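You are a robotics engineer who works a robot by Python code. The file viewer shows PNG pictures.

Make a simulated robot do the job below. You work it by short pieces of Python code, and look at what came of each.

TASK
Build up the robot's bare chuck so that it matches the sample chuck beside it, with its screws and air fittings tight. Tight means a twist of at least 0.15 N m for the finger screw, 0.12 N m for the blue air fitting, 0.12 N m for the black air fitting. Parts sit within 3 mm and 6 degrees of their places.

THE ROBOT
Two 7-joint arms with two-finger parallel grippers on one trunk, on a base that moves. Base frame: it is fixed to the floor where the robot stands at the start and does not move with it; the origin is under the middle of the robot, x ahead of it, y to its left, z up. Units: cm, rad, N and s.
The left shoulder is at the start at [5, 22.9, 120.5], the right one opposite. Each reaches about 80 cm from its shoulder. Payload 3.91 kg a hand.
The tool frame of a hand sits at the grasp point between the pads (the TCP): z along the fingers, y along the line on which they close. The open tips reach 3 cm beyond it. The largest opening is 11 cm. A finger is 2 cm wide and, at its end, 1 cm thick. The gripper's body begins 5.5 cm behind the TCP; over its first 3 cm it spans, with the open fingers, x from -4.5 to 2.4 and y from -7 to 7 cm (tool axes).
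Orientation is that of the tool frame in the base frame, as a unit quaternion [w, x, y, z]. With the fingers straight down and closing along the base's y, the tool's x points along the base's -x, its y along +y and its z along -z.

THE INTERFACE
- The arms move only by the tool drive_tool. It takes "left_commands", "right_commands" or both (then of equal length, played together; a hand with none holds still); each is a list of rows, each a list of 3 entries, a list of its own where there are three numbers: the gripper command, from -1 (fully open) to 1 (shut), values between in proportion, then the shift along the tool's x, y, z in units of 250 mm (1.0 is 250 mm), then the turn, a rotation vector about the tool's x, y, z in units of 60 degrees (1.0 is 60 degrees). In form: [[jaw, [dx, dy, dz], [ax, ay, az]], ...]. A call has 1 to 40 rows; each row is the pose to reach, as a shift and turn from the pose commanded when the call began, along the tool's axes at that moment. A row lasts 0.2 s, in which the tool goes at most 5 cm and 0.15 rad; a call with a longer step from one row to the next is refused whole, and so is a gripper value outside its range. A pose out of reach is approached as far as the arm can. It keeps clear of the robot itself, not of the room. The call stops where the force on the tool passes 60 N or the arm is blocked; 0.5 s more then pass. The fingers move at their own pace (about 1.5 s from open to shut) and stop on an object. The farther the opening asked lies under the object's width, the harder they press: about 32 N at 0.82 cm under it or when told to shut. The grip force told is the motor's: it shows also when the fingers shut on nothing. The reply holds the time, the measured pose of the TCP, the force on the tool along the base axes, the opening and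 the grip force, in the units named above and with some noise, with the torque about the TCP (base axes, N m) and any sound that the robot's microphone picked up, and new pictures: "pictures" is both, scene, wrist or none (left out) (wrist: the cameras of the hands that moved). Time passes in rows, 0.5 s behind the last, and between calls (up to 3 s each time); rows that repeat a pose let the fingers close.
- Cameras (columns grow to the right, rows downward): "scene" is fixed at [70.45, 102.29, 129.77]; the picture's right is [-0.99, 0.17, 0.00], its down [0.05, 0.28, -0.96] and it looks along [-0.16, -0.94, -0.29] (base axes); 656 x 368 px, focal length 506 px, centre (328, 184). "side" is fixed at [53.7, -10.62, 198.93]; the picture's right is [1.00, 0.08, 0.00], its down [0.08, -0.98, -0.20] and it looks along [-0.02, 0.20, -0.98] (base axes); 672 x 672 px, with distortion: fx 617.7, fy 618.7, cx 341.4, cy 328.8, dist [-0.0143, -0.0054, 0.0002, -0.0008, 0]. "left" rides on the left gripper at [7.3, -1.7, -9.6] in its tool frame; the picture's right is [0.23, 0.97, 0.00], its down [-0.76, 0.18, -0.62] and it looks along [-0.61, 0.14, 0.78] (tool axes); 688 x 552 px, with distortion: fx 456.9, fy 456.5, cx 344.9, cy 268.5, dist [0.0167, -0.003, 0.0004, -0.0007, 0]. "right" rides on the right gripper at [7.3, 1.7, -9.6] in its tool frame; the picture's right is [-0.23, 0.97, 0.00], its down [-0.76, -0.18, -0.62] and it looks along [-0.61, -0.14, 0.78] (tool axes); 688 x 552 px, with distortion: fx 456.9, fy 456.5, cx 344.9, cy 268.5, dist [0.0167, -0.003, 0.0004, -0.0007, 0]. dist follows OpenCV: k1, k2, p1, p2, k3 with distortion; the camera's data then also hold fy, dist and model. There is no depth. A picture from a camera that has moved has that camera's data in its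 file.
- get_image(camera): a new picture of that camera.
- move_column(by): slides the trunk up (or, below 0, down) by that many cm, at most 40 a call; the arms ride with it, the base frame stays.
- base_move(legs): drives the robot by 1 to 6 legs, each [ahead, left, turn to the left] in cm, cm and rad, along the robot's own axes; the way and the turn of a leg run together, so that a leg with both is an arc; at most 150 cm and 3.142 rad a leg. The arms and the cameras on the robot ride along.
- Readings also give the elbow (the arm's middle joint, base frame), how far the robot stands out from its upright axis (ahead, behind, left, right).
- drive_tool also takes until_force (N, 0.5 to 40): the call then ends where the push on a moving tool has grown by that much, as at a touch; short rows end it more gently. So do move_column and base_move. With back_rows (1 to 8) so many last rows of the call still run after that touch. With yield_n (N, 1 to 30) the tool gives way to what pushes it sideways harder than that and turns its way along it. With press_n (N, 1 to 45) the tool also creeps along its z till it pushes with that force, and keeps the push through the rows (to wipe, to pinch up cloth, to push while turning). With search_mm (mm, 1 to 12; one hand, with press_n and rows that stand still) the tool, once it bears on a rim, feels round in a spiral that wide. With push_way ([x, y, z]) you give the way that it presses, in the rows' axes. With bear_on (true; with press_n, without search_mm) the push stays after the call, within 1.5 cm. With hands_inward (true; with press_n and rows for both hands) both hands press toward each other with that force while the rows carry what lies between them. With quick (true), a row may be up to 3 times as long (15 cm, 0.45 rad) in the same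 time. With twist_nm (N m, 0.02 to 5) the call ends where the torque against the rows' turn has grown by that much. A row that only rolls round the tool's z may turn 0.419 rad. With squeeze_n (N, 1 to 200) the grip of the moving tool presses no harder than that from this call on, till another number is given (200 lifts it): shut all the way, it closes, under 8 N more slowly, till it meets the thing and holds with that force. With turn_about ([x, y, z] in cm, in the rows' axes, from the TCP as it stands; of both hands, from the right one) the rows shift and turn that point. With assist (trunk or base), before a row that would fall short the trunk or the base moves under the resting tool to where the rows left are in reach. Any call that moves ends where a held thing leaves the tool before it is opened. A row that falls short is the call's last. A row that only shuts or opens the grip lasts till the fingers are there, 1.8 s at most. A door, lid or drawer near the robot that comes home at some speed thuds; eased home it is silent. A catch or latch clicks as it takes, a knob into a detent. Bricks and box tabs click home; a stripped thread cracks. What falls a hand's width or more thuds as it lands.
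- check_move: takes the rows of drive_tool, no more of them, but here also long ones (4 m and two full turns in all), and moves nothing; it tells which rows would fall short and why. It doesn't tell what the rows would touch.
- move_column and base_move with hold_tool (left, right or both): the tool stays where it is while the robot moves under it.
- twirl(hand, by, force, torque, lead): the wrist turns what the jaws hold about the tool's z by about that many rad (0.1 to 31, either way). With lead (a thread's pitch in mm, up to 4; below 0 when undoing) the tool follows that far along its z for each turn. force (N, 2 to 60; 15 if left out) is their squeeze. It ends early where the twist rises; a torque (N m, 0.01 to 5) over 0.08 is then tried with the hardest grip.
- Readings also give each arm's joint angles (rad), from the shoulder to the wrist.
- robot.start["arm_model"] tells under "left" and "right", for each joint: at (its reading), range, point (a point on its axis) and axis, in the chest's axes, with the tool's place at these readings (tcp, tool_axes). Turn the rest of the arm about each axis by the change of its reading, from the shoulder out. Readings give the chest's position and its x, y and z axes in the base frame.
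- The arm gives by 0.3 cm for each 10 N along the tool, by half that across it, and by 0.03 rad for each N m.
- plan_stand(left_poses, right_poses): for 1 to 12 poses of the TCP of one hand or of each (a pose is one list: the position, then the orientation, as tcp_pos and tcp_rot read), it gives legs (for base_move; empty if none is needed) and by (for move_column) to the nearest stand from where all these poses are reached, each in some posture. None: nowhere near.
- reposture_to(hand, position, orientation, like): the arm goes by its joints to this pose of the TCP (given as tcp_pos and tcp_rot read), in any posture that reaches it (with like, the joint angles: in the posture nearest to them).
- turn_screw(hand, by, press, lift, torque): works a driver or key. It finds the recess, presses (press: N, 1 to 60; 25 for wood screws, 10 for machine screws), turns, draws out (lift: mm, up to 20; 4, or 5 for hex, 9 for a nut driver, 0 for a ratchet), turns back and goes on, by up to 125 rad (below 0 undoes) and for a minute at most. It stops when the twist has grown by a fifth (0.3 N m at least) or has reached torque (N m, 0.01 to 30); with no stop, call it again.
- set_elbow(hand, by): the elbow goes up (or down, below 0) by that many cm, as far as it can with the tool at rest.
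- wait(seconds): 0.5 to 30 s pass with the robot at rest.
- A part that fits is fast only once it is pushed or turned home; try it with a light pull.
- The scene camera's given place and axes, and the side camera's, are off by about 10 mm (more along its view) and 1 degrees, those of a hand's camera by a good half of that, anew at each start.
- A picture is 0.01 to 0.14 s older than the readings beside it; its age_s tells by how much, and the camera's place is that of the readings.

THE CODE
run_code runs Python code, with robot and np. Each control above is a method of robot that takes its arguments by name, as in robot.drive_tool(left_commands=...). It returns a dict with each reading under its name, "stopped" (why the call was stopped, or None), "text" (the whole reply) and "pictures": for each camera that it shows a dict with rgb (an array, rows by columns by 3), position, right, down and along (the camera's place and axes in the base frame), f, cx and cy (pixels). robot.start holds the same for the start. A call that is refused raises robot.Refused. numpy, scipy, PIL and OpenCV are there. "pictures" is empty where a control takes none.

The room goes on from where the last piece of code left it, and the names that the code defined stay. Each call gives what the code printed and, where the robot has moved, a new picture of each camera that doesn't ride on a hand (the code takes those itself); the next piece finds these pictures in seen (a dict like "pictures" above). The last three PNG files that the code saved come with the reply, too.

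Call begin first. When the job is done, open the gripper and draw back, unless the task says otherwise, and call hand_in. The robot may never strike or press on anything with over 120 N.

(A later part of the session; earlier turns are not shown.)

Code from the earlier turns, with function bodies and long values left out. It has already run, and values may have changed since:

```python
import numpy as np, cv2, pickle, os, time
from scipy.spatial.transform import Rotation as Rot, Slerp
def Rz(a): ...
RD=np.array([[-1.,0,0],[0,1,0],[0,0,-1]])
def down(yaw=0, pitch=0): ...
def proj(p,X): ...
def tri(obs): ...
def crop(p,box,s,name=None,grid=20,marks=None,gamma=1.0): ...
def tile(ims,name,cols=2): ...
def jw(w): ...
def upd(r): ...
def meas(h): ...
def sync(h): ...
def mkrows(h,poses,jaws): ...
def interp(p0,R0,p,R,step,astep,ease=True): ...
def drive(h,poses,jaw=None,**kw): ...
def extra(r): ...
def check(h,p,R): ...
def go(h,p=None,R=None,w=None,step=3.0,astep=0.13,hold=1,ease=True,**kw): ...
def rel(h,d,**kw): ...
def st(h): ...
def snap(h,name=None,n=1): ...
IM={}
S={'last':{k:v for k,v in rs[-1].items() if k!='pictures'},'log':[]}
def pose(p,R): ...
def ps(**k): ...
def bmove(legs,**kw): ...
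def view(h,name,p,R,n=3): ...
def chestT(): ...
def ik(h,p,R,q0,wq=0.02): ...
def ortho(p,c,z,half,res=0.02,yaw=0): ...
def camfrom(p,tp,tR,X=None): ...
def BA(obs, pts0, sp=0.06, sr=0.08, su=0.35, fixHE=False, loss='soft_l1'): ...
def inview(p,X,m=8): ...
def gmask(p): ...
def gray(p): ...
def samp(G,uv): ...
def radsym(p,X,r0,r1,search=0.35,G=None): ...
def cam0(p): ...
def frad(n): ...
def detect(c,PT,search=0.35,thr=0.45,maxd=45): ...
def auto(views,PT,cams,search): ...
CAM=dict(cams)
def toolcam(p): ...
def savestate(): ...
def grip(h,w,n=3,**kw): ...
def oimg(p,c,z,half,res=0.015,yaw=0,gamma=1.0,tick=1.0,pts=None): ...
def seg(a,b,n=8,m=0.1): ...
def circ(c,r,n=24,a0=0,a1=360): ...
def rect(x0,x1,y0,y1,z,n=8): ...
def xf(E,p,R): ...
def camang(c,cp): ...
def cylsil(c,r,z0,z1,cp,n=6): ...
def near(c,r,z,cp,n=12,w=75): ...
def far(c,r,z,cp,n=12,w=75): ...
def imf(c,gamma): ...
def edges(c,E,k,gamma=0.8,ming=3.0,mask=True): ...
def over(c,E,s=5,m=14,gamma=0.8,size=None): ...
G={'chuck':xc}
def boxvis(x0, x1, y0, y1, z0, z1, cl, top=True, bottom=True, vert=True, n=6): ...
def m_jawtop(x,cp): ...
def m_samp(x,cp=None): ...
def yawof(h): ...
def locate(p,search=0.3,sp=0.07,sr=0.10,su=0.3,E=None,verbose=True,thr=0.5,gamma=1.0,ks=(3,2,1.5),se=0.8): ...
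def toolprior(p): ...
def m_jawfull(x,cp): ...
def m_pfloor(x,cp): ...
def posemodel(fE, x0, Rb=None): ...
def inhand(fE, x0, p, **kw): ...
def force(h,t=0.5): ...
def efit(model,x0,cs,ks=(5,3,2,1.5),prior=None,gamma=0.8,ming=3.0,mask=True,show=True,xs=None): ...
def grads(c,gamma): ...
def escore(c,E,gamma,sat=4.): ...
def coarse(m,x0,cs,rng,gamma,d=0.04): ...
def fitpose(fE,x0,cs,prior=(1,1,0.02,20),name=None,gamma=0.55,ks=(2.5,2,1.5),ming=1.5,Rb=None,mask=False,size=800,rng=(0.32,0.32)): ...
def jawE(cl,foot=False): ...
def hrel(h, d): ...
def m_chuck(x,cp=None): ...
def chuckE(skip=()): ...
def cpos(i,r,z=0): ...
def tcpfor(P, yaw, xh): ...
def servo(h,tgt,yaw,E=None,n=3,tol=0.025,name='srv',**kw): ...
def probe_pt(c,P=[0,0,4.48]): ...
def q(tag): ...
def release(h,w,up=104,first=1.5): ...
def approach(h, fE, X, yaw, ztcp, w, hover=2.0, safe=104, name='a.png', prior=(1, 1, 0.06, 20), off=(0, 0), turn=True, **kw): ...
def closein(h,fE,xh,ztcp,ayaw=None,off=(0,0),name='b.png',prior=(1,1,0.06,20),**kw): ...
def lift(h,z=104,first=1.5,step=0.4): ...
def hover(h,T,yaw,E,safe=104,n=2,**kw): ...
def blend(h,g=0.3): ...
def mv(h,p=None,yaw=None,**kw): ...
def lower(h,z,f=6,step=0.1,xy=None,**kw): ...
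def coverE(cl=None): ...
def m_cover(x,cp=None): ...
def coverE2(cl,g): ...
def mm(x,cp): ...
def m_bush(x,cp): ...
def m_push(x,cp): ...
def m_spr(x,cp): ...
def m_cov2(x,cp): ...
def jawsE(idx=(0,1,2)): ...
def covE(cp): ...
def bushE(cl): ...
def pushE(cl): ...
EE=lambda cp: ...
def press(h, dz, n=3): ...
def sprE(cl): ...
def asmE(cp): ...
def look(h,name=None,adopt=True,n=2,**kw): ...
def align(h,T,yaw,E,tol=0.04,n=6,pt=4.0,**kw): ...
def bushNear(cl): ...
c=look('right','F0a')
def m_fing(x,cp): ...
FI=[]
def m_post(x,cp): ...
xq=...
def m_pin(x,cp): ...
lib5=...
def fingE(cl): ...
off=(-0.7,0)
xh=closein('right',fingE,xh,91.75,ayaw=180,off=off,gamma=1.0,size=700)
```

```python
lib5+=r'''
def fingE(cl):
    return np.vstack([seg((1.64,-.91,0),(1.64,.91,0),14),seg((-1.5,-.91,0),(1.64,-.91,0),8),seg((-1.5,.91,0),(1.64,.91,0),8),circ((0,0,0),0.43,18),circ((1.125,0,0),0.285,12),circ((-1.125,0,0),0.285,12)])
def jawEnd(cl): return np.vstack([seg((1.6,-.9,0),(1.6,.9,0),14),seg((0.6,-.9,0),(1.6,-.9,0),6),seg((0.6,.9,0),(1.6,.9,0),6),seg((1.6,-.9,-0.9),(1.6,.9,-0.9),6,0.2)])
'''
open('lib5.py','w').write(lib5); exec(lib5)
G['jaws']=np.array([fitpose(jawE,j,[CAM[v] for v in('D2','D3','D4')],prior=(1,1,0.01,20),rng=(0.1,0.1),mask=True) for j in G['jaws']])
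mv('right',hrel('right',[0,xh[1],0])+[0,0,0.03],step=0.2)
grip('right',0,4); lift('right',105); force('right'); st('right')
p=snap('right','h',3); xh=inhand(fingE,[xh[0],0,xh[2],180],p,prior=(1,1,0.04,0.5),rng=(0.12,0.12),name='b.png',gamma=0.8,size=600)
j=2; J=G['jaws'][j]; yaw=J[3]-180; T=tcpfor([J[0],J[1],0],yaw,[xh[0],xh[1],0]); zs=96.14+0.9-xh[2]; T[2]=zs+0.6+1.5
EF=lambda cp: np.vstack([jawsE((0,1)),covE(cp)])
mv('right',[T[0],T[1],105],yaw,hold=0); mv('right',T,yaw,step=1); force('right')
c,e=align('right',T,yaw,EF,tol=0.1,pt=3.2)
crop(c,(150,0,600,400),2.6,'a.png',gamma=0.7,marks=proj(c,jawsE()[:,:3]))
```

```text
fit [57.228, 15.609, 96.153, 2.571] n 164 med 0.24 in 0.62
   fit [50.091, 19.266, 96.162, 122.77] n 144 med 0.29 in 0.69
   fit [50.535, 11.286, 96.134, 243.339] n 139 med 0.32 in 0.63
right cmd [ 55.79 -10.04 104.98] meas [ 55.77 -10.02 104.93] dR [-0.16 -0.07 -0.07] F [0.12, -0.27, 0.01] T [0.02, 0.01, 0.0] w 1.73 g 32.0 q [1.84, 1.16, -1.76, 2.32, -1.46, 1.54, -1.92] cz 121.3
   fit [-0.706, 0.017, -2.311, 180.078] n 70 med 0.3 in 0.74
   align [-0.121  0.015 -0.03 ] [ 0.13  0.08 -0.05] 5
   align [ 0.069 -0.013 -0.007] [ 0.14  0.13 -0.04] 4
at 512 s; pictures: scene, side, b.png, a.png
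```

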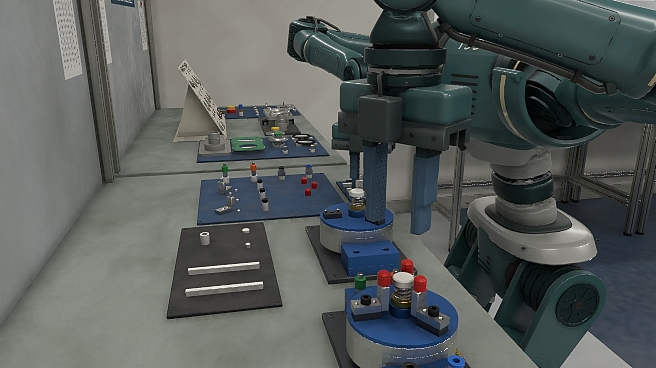

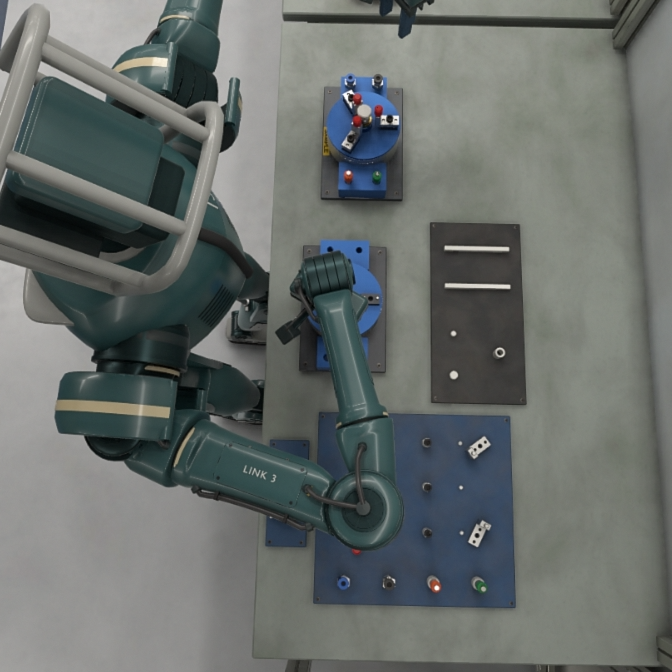

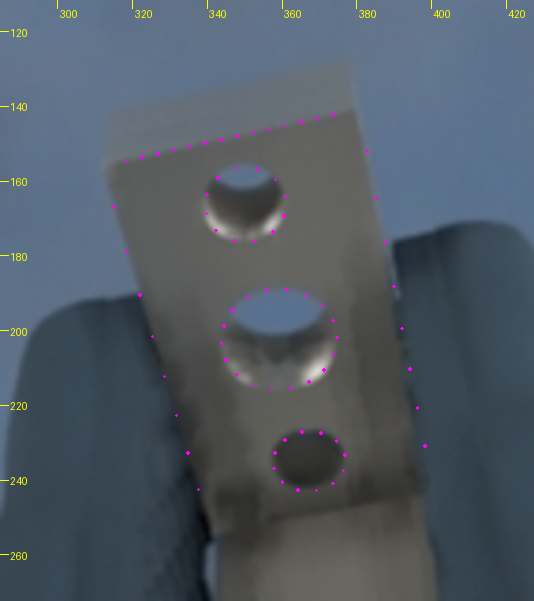

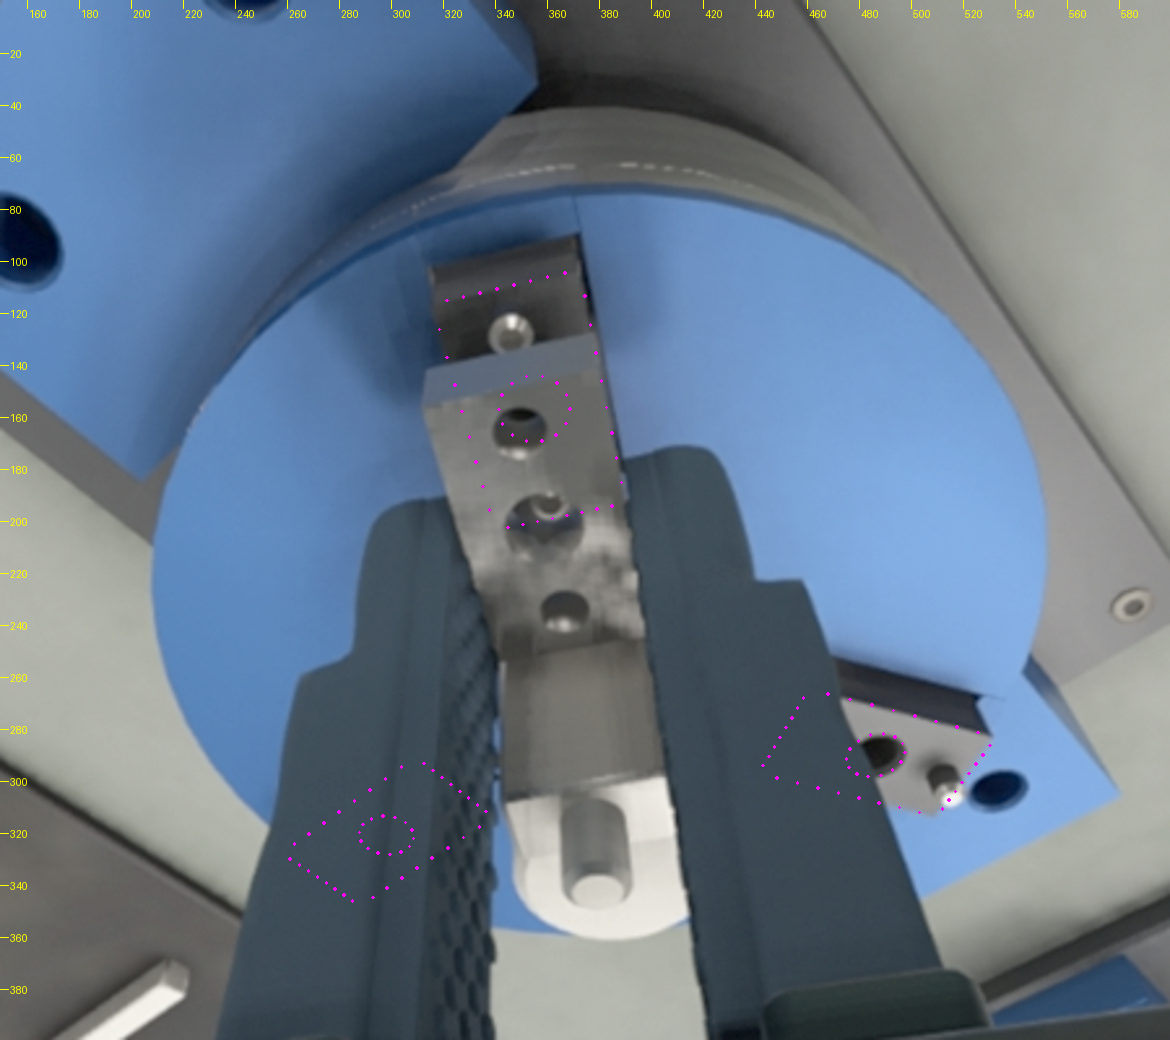

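```python
lib5+=r'''
def covE(cp): x=G['cov2']; return np.vstack([far(x[:2],6.8,x[2],cp,40,125),near(x[:2],6.8,x[2],cp,10,30)])
def pinE(j): J=G['jaws'][j]; return xf(np.vstack([circ((s*1.125,0,0.6),0.15,8) for s in(1,-1)]+[circ((s*1.125,0,0.47),0.25,12) for s in(1,-1)]),J[:3],Rz(J[3]))
'''
open('lib5.py','w').write(lib5); exec(lib5)
over(c,pinE(j),size=700,m=25).save('b.png')
T[2]=zs+0.6+0.25; mv('right',T,yaw,step=0.3,until_force=3); force('right')
c,e=align('right',T,yaw,EF,tol=0.035,pt=3.2)
r=lower('right',zs-0.15,f=6,step=0.07); print('expected',zs)
c=look('right','srv',E=EF,adopt=False,gamma=0.7,ks=(2,1.5)); crop(c,(260,80,480,370),3.6,'a.png',gamma=0.7)
```

```text
align [-0.067 -0.021  0.096] [ 0.01  0.02 -0.08] 3
   align [ 0.042 -0.028 -0.098] [ 0.05  0.05 -0.03] 2
   align [0.02  0.074 0.057] [ 0.04  0.04 -0.05] 2
   align [-0.054 -0.028 -0.09 ] [ 0.05 -0.01 -0.06] 2
   align [ 0.048 -0.045  0.122] [ 0.02  0.03 -0.07] 2
   align [-0.029  0.077 -0.068] [-0.    0.01 -0.05] 3
  STOP: stopped in row 17 (right hand): the force on the tool changed by as much as was asked; the commanded pose now lies on the row's line, as far along as the tool got
   lower: meas [50.86 11.85 99.44] F [0.0, 0.2, 1.4] [ 0.27 -0.3   0.62] T [0.01, 0.0, 0.04] w 1.72
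expected 99.35122663976058
   loc ['Hs2', 'Pnl'] [1.6, 1.4] edges 30 med 0.15 tool [50.918 11.889 99.385] -cmd [ 0.023  0.057 -0.055] dR [ 0.03  0.02 -0.06]
at 527 s; pictures: scene, side, b.png, a.png
```

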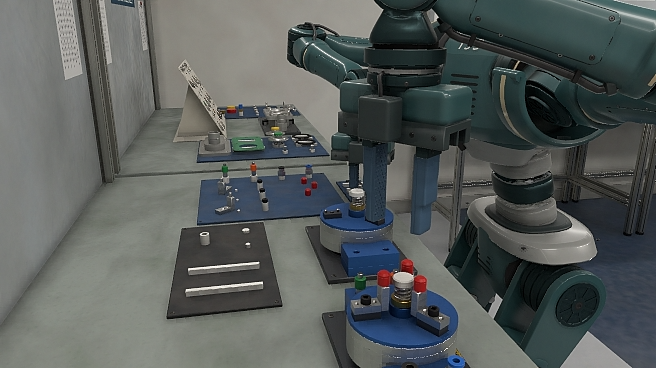

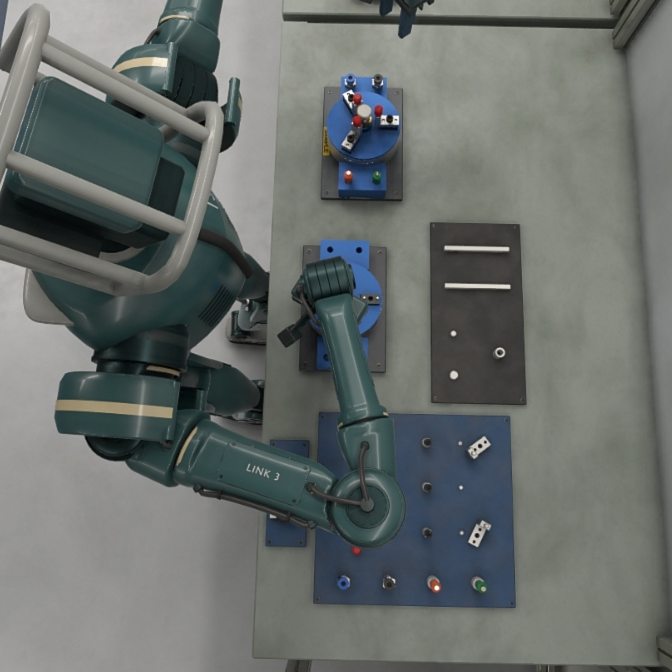

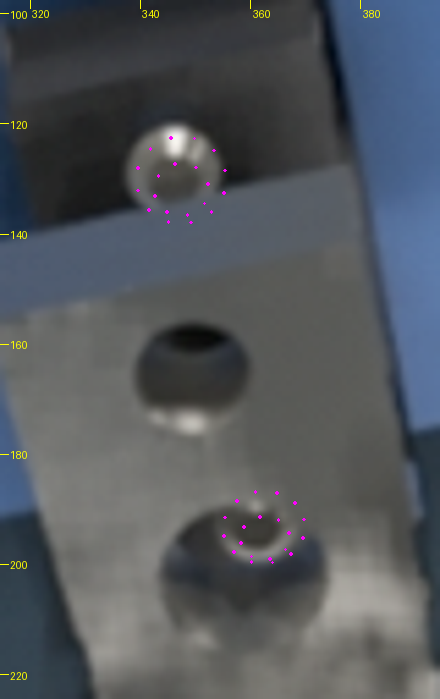

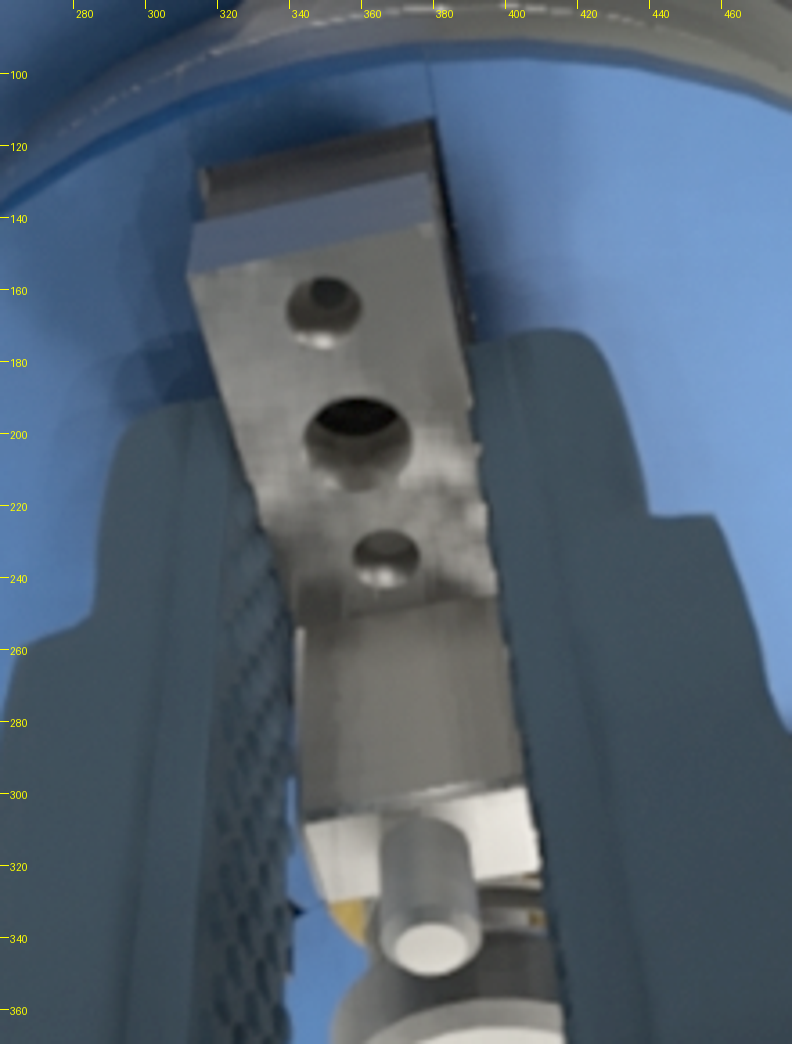

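```python
lib5+=r'''
def align(h,T,yaw,E,tol=0.05,n=3,pt=4.0,**kw):
    kw=dict(dict(gamma=0.7,ks=(2,1.5)),**kw); T=np.array(T,float)
    for i in range(n):
        p0=S[h]['p'].copy(); c=look(h,'srv',E=E,verbose=False,**kw); tp,tR=c['tool']
        e=T+[0,0,-pt]-(tp+tR@[0,0,pt]); ea=np.degrees(Rot.from_matrix(tR@down(yaw).T).as_rotvec())
        print('   align',e.round(3),ea.round(2),c['nmarks'])
        d=S[h]['p']-p0
        if np.linalg.norm(d)<0.25: S[h]['p']=p0+(0.65 if i==0 else 0.45)*d
        if (np.hypot(*e[:2])<tol and abs(ea[2])<0.4 and abs(e[2])<0.15) or i==n-1: break
        R=down(yaw); drive(h,[(T+[0,0,0.16],R),(T+[0,0,0.08],R),(T,R),(T,R)]); force(h)
    return c,e
'''
open('lib5.py','w').write(lib5); exec(lib5)
press('right',0.25); press('right',-0.2)
release('right',2.8,up=106,first=1.5); force('right'); c=look('right','E1',E=EF,gamma=0.7,ks=(2,1.5))
G['fingA']={2:fitpose(fingE,[J[0],J[1],97.05,J[3]],[c],prior=(1,1,0.03,2),gamma=0.8,rng=(0.12,0.12),name='c.png',size=600)}
yw=FI[1][3]-180
mv('right',[66,0,106],-40,hold=0)
xh=approach('right',fingE,[*FI[1][:2],89.43,FI[1][3]],yw,91.75,3.2,off=off,gamma=0.8,safe=104,hover=2.5,size=600)
xh=closein('right',fingE,xh,91.75,ayaw=180,off=off,gamma=0.8,size=600)
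```

```text
press: cmd z 99.19 meas [50.86 11.86 99.43] F [-0.45, -0.86, 5.53] w 1.72 
   press: cmd z 99.39 meas [50.87 11.86 99.44] F [-0.26, 0.24, 0.6] w 1.72 
   loc ['Cnl', 'Hs2', 'Pfl', 'Pfr', 'Pnl', 'Snr'] [0.0, 1.4, 1.2, 1.4, 0.5, 0.4] edges 36 med 0.20 tool [ 50.903  11.815 105.874] -cmd [ 0.033 -0.04  -0.075] dR [0.03 0.07 0.03]
   fit [50.607, 11.27, 97.055, 243.258] n 72 med 0.28 in 0.83
   fit [-0.649, -0.065, -4.845, 179.918] n 72 med 0.23 in 0.86
   fit [-0.762, -0.054, -2.229, 179.825] n 72 med 0.23 in 0.76
right cmd [77.59 -8.18 91.75] meas [77.46 -8.23 91.79] dR [ 0.29 -0.14  0.04] F [0.43, 0.01, -0.41] T [-0.03, 0.0, 0.03] w 3.24 g 0.0 q [1.6, 0.6, -1.96, 1.32, -1.45, 1.21, 0.01] cz 120.88
at 547 s; pictures: scene, side, c.png, a.png, b.png
```

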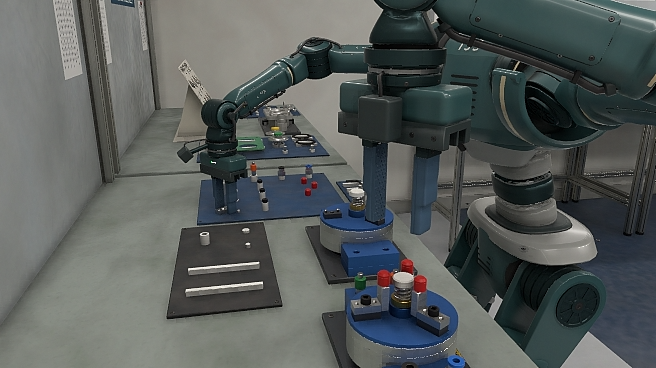

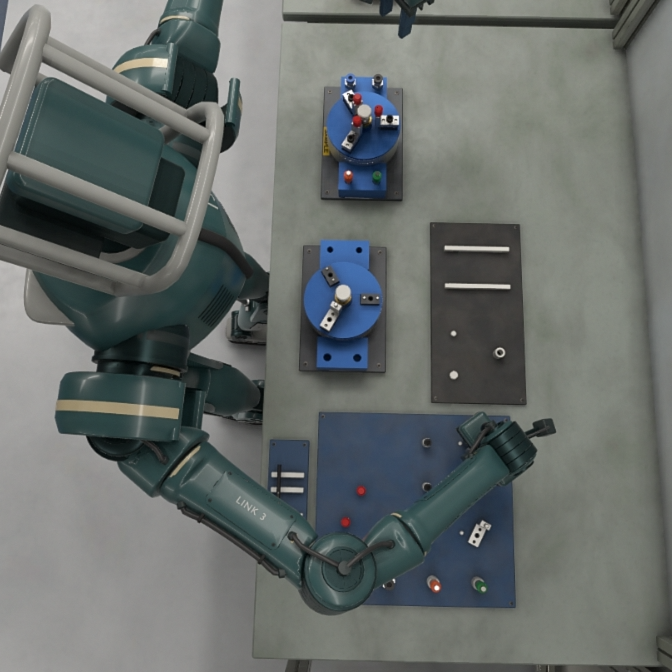

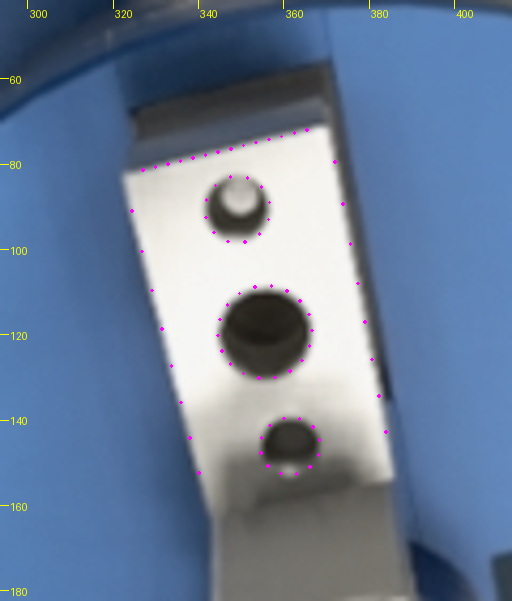

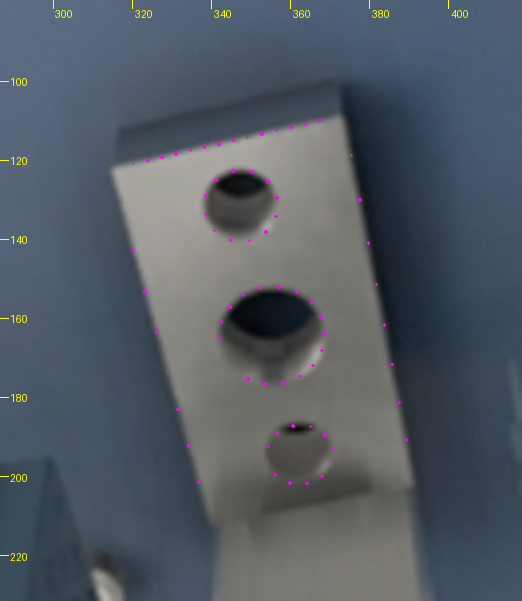

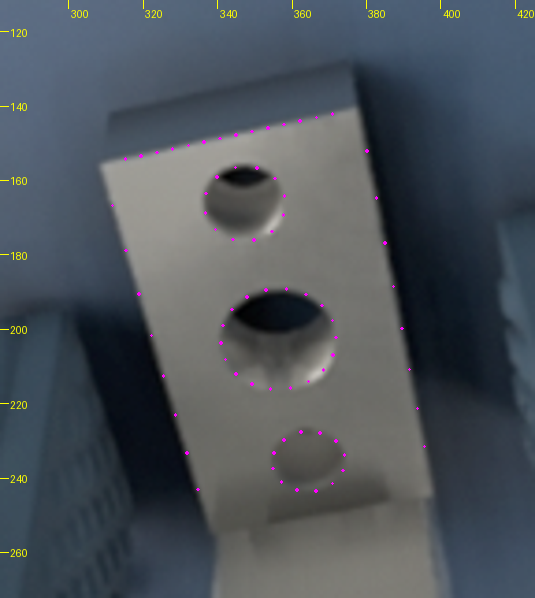

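```python
lib5+=r'''
def fingsE(idx): return np.vstack([xf(fingE(None),G['fingA'][i][:3],Rz(G['fingA'][i][3])) for i in idx]) if idx else np.zeros((0,6))
def sceneE(skip=None):
    f=[i for i in G['fingA'] if i!=skip]; jj=[i for i in range(3) if i not in G['fingA'] and i!=skip]
    return lambda cp: np.vstack([fingsE(f),covE(cp)]+([jawsE(jj)] if jj else []))
def placefinger(j,yaw,xh):
    p=snap('right','h',3); xh=inhand(fingE,[xh[0],0,-2.3,180],p,prior=(1,1,0.015,0.5),rng=(0.12,0.12),gamma=0.8)
    J=G['jaws'][j]; T=tcpfor([J[0],J[1],0],yaw,[xh[0],xh[1],0]); zs=96.14+0.92-xh[2]; T[2]=zs+0.6+1.5; EF=sceneE(j)
    mv('right',[T[0],T[1],106],yaw,hold=0); mv('right',T,yaw,step=1); force('right')
    c,e=align('right',T,yaw,EF,tol=0.12,pt=3.2); over(c,pinE(j),size=500,m=25).save('b.png')
    T[2]=zs+0.6+0.25; mv('right',T,yaw,step=0.3,until_force=3); force('right')
    c,e=align('right',T,yaw,EF,tol=0.06,pt=3.2)
    r=lower('right',zs-0.15,f=6,step=0.07,xy=T[:2]); print('expected',zs)
    c=look('right','srv',E=EF,adopt=False,gamma=0.7,ks=(2,1.5)); crop(c,(260,80,480,370),3,'a.png',gamma=0.7)
    return c,T,zs
'''
open('lib5.py','w').write(lib5); exec(lib5)
grip('right',0,4); lift('right',106); force('right'); st('right')
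c,T,zs=placefinger(1,G['jaws'][1][3]-180,xh)
```

```text
right cmd [ 77.57  -8.25 105.98] meas [ 77.53  -8.4  105.91] dR [ 0.17 -0.11  0.03] F [-0.17, -0.1, -0.43] T [0.02, 0.01, 0.02] w 1.74 g 31.5 q [1.86, 0.63, -1.9, 1.36, -1.31, 1.47, -0.0] cz 120.55
   fit [-0.728, 0.003, -2.298, 180.148] n 70 med 0.28 in 0.73
   align [-0.067  0.035  0.171] [ 0.13  0.02 -0.16] 3
   align [ 0.002  0.043 -0.022] [ 0.11  0.01 -0.16] 2
   align [-0.07   0.003  0.031] [ 0.15  0.02 -0.15] 2
   align [ 0.093 -0.039 -0.047] [-0.26 -0.04  0.49] 2
   align [-0.004 -0.008 -0.01 ] [ 0.04 -0.07 -0.07] 2
  STOP: stopped in row 12 (right hand): the force on the tool changed by as much as was asked; the commanded pose now lies on the row's line, as far along as the tool got
   lower: meas [50.49 18.57 99.78] F [0.9, 0.4, 0.9] [0.23 0.08 0.07] T [-0.01, 0.01, 0.01] w 1.74
expected 99.35848281857243
   loc ['Knl', 'Pnr'] [0.2, 0.7] edges 19 med 0.64 tool [50.507 18.606 99.707] -cmd [ 0.024 -0.047 -0.073] dR [ 0.06 -0.04 -0.06]
at 570 s; pictures: scene, side, b.png, a.png
```

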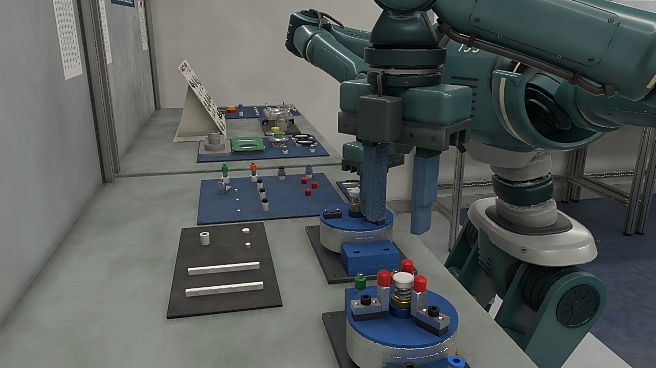

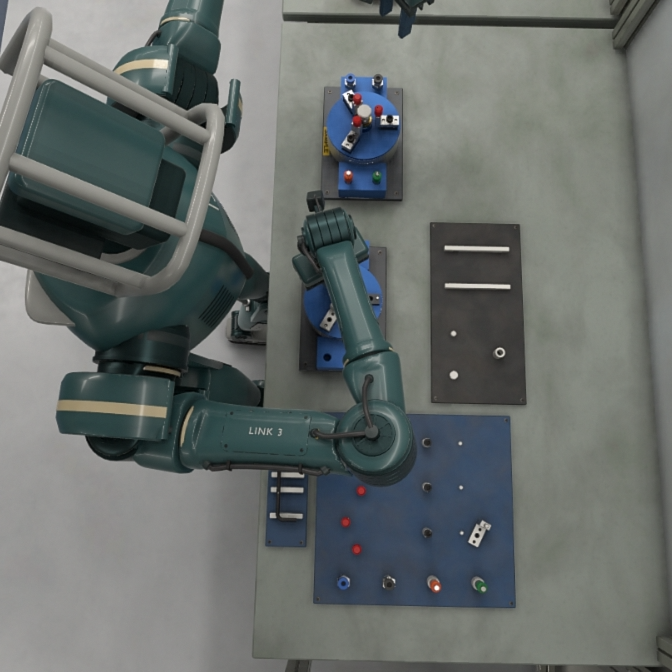

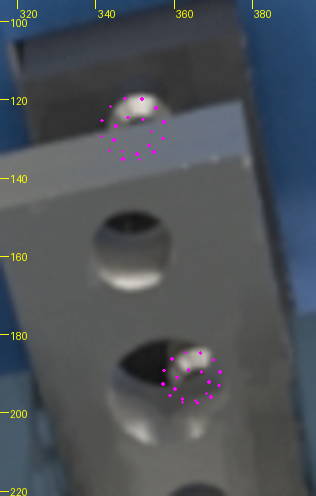

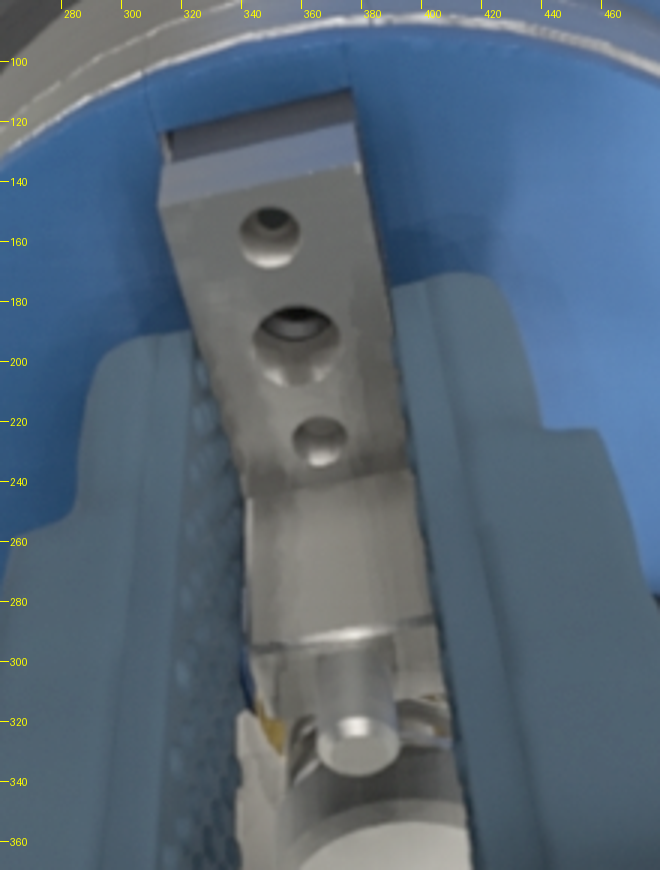

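```python
def fingE2(cl): return np.vstack([fingE(cl),circ((-2.13,0,3.28),0.27,12),seg((-1.68,-.8,2.25),(-1.68,.8,2.25),6),seg((1.64,-.9,-.9),(1.64,.9,-.9),8)])
p=IM['srv']
x=inhand(fingE2,[-0.78,0,-2.65,180,0,0],p,prior=(1,1,1,2,2,3),rng=(0.12,0.12),gamma=0.7,name='a.png',size=900)
print(c['tool'][0]+c['tool'][1]@RD@x[:3],G['jaws'][1])
for e in S['log'][-14:]: print(e[1].round(2),e[3],np.round(e[5],2),e[6],e[7])
```

```text
fit [-0.786, 0.023, -2.607, 180.036, 0.15, -1.301] n 96 med 0.25 in 0.83
[50.105 19.283 97.1  ] [ 50.091  19.266  96.162 122.77 ]
[ 77.63  -8.23 104.  ] [ 77.5   -8.11 104.08] [ 1.82  0.63 -1.91  1.38 -1.34  1.43  0.01] [22.98, 14.12, 120.88] None
[77.63 -8.23 94.25] [77.76 -8.13 94.46] [ 1.65  0.61 -1.95  1.34 -1.43  1.26  0.01] [22.97, 14.11, 120.88] None
[77.59 -8.18 94.06] [77.47 -8.14 94.27] [ 1.64  0.61 -1.95  1.34 -1.43  1.25  0.01] [22.98, 14.1, 120.88] None
[77.59 -8.18 91.75] [77.46 -8.24 91.77] [ 1.6   0.6  -1.96  1.32 -1.45  1.21  0.01] [22.98, 14.1, 120.88] None
[77.59 -8.18 91.75] [77.46 -8.23 91.79] [ 1.6   0.6  -1.96  1.32 -1.45  1.21  0.01] [22.97, 14.11, 120.88] None
[77.59 -8.18 93.25] [77.4  -8.1  93.33] [ 1.62  0.61 -1.95  1.34 -1.44  1.24  0.01] [22.97, 14.11, 120.88] None
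[ 77.59  -8.18 106.  ] [ 77.54  -8.41 105.94] [ 1.86  0.63 -1.9   1.36 -1.31  1.47 -0.  ] [22.82, 14.06, 120.55] None
[ 50.48  18.65 106.  ] [ 50.44  18.71 106.  ] [ 1.89  0.1  -1.67  2.01 -1.31  1.39 -0.27] [22.84, 14.0, 120.76] None
[ 50.48  18.65 101.46] [ 50.33  18.68 101.25] [ 1.81  0.08 -1.76  2.03 -1.43  1.31 -0.24] [22.85, 14.0, 120.76] None
[ 50.48  18.65 101.46] [ 50.37  18.62 101.54] [ 1.81  0.08 -1.76  2.03 -1.42  1.31 -0.23] [22.84, 14.0, 120.76] None
[ 50.48  18.65 100.21] [ 50.5   18.7  100.23] [ 1.79  0.08 -1.78  2.03 -1.46  1.3  -0.23] [22.84, 14.0, 120.76] None
[ 50.48  18.65 100.21] [ 50.45  18.74 100.23] [ 1.79  0.07 -1.78  2.02 -1.45  1.3  -0.24] [22.84, 14.0, 120.76] None
[ 50.48  18.65 100.21] [ 50.39  18.63 100.23] [ 1.79  0.08 -1.78  2.03 -1.46  1.3  -0.23] [22.84, 14.0, 120.76] None
[50.48 18.65 99.21] [50.49 18.57 99.78] [ 1.78  0.08 -1.8   2.03 -1.47  1.29 -0.22] [22.84, 13.99, 120.76] stopped in row 12 (right hand): the force on the tool changed by as much as was asked; the commanded pose now lies on the row's line, as far along as the tool got
at 570 s; pictures: a.png
```

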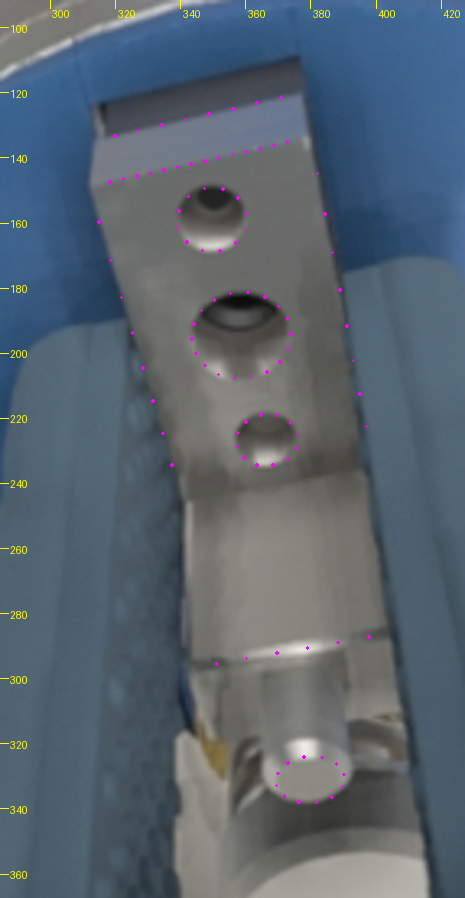

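```python
S['right']['p']=c['tool'][0].copy()
press('right',0.25); press('right',-0.2)
J=G['jaws'][1]; release('right',2.8,up=106,first=1.5); force('right'); c=look('right','E2',E=sceneE(1),gamma=0.7,ks=(2,1.5))
x=fitpose(fingE2,[J[0],J[1],97.05,J[3],0,0],[c],prior=(1,1,0.1,2,2,2),gamma=0.8,rng=(0.12,0.12),name='c.png',size=600)
G['fingA'][1]=fitpose(fingE,[J[0],J[1],97.05,J[3]],[c],prior=(1,1,0.02,2),gamma=0.8,rng=(0.12,0.12))
yw=FI[2][3]-180-360
mv('right',[66,-8,106],-170,hold=0)
xh=approach('right',fingE,[*FI[2][:2],89.43,FI[2][3]-360],yw,91.7,3.2,off=off,gamma=0.8,safe=105,hover=2.5,size=600)
xh=closein('right',fingE,xh,91.7,ayaw=180,off=off,gamma=0.8,size=600)
```

```text
press: cmd z 99.46 meas [50.48 18.58 99.77] F [-0.17, -0.14, 5.62] w 1.74 
   press: cmd z 99.66 meas [50.49 18.57 99.78] F [-0.2, 0.03, 0.91] w 1.74 
   loc ['Hs2', 'Knl', 'Pfr'] [0.4, 0.1, 1.2] edges 26 med 0.42 tool [ 50.486  18.707 105.942] -cmd [ 0.044  0.107 -0.091] dR [ 0.13 -0.02 -0.14]
   fit [50.123, 19.27, 97.076, 122.619, -0.015, -0.623] n 97 med 0.2 in 0.86
   fit [50.127, 19.262, 97.05, 122.588] n 71 med 0.15 in 0.86
   fit [-0.745, 0.11, -4.829, 180.003] n 71 med 0.28 in 0.86
   fit [-0.577, 0.073, -2.203, 179.95] n 71 med 0.15 in 0.87
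right cmd [ 78.25 -22.13  91.7 ] meas [ 78.16 -22.3   91.64] dR [-0.22  0.13  0.05] F [-0.05, 0.27, 0.01] T [-0.01, -0.02, 0.0] w 3.25 g 0.1 q [1.68, 0.76, -2.13, 1.17, -1.3, 1.16, 2.32] cz 120.81
at 592 s; pictures: scene, side, c.png, a.png, b.png
```

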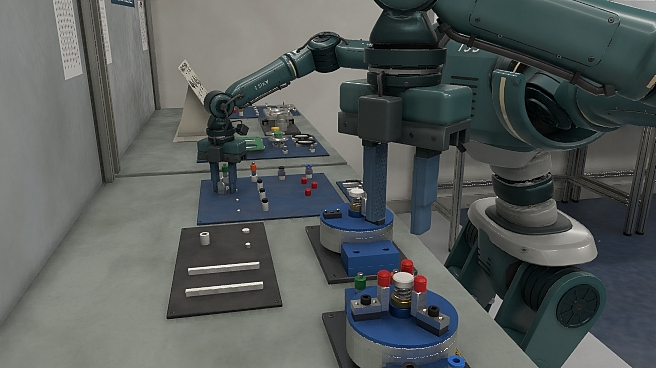

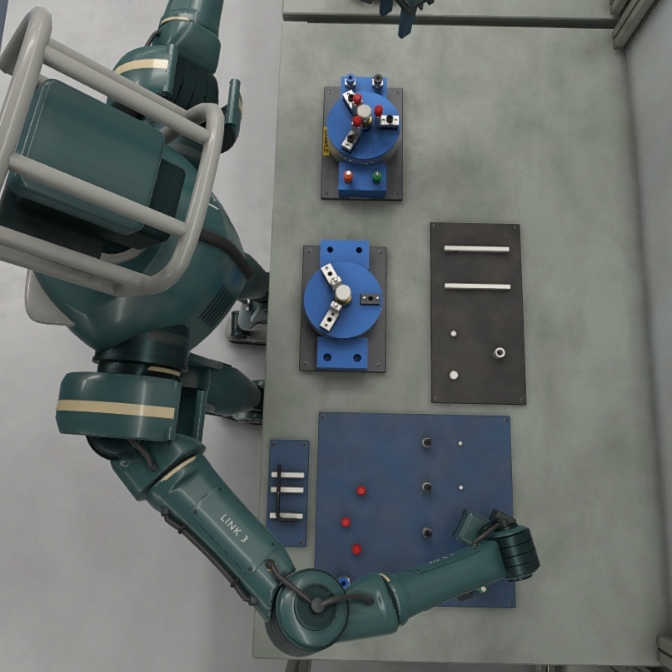

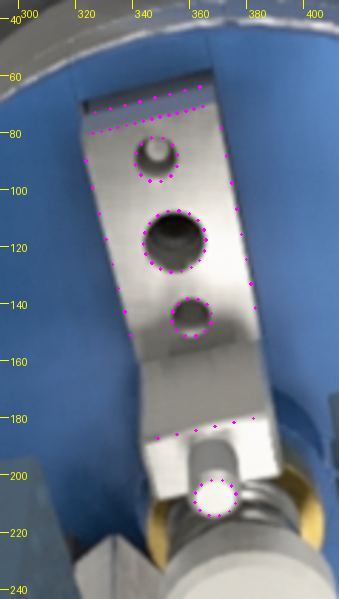

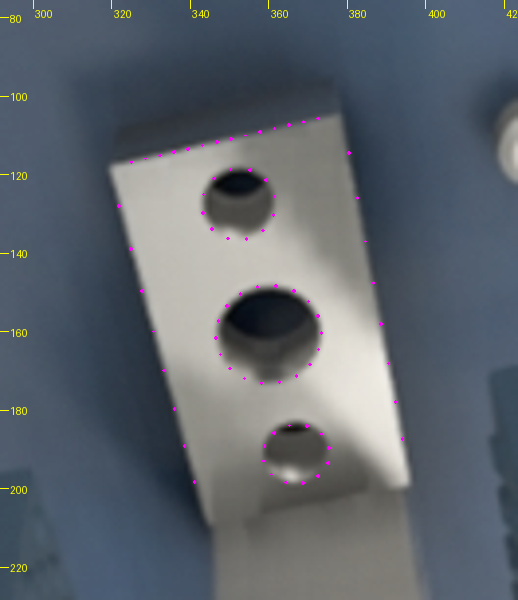

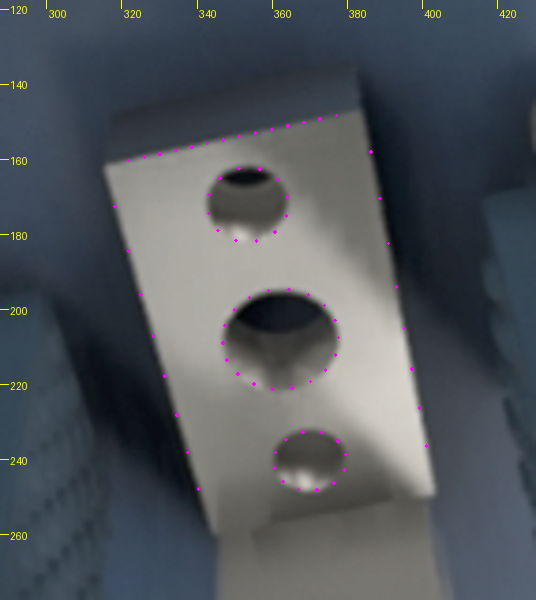

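```python
def ih(tag):
    global xh
    p=snap('right','h',2); print(tag,S['last']['clock'],S['last']['right_grip_width'],S['last']['right_grip_force'],end=''); xh=inhand(fingE2,xh[:4],p,prior=(1,1,0.2,0.5),rng=(0.2,0.08),gamma=0.8)
grip('right',0,4); ih('gripped'); lift('right',106); ih('lifted')
j=0; J=G['jaws'][0]; yaw=J[3]-180
mv('right',[68,-4,106],-235,step=2,astep=0.1); ih('mid')
T=tcpfor([J[0],J[1],0],yaw,[xh[0],xh[1],0]); mv('right',[T[0],T[1],106],yaw,step=2,astep=0.1); ih('over')
mv('right',[T[0],T[1],101.6],yaw,step=0.8); force('right'); ih('hover')
EF=sceneE(0); c,e=align('right',[T[0],T[1],101.6],yaw,EF,tol=0.12,pt=3.2); crop(c,(150,0,600,400),2.4,'a.png',gamma=0.7,marks=proj(c,np.vstack([pinE(0),jawsE((0,))])[:,:3]))
```

```text
gripped 593.4 1.71 32.2   fit [-0.571, 0.023, -2.122, 180.034] n 94 med 0.35 in 0.79
lifted 597.7 1.71 31.8   fit [-0.546, 0.022, -2.171, 180.035] n 95 med 0.23 in 0.83
mid 601.0 1.71 31.4   fit [-0.562, 0.019, -2.143, 180.007] n 93 med 0.26 in 0.75
over 604.5 1.71 32.1   fit [-0.573, 0.019, -2.117, 179.898] n 92 med 0.31 in 0.76
hover 607.3 1.71 32.1   fit [-0.555, 0.021, -2.157, 180.027] n 90 med 0.27 in 0.79
   align [-0.01   0.065  0.07 ] [ 0.15 -0.09 -0.05] 6
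at 607 s; pictures: scene, side, a.png
```

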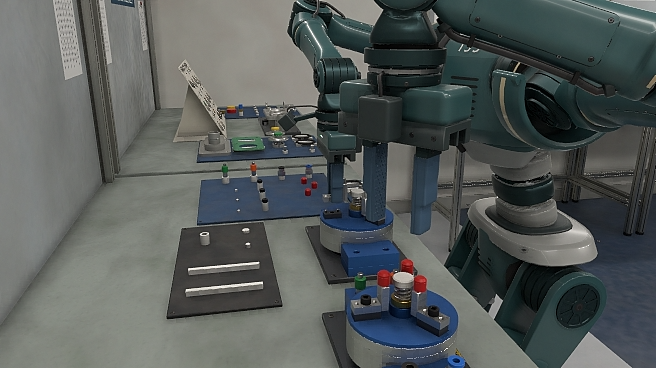

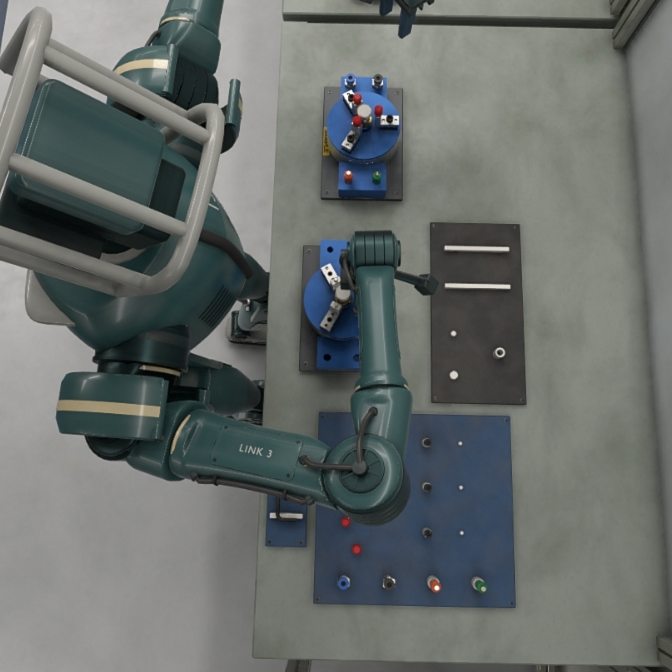

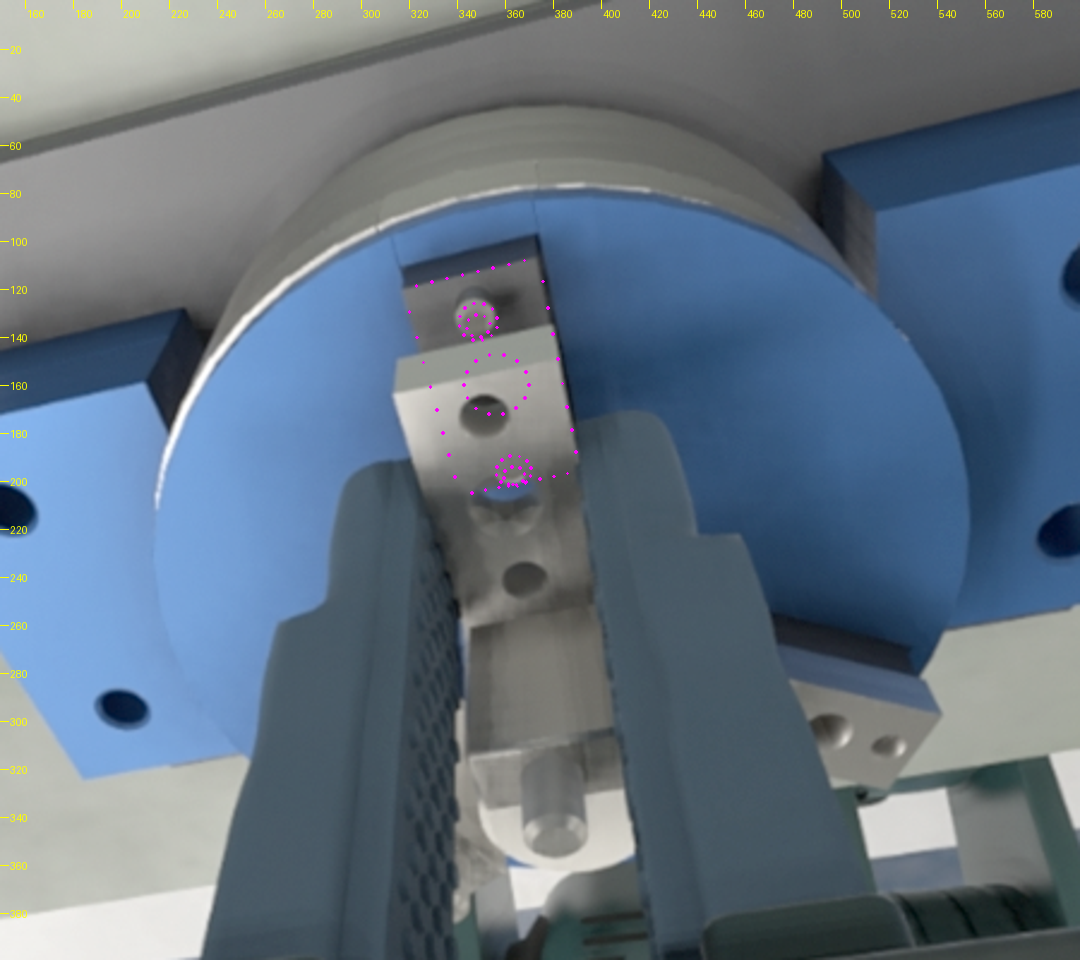

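```python
xh=np.array([-0.55,0.02,-2.17,180]); T=tcpfor([J[0],J[1],0],yaw,[xh[0],xh[1],0]); zs=96.14+0.92-xh[2]
T[2]=zs+0.6+0.25; mv('right',T,yaw,step=0.3,until_force=3); force('right')
c,e=align('right',T,yaw,EF,tol=0.06,pt=3.2)
r=lower('right',zs-0.15,f=6,step=0.07,xy=T[:2]); print('expected',zs)
c=look('right','srv',E=EF,adopt=False,gamma=0.7,ks=(2,1.5)); crop(c,(260,80,480,370),3,'a.png',gamma=0.7)
```

```text
align [ 0.013 -0.05  -0.   ] [-0.23 -0.04 -0.06] 6
   lower: meas [56.65 15.52 99.4 ] F [-1.2, -0.2, 2.6] [-0.2  -0.1   2.86] T [0.01, 0.04, 0.04] w 1.71
expected 99.23
   loc ['Hf1', 'Hf2', 'Hs1', 'Hs2', 'Pfl', 'Snr'] [0.1, 0.2, 0.7, 0.9, 0.1, 0.6] edges 24 med 0.62 tool [56.639 15.672 99.237] -cmd [-0.039  0.067  0.157] dR [-0.13 -0.03 -0.04]
at 614 s; pictures: scene, side, a.png
```

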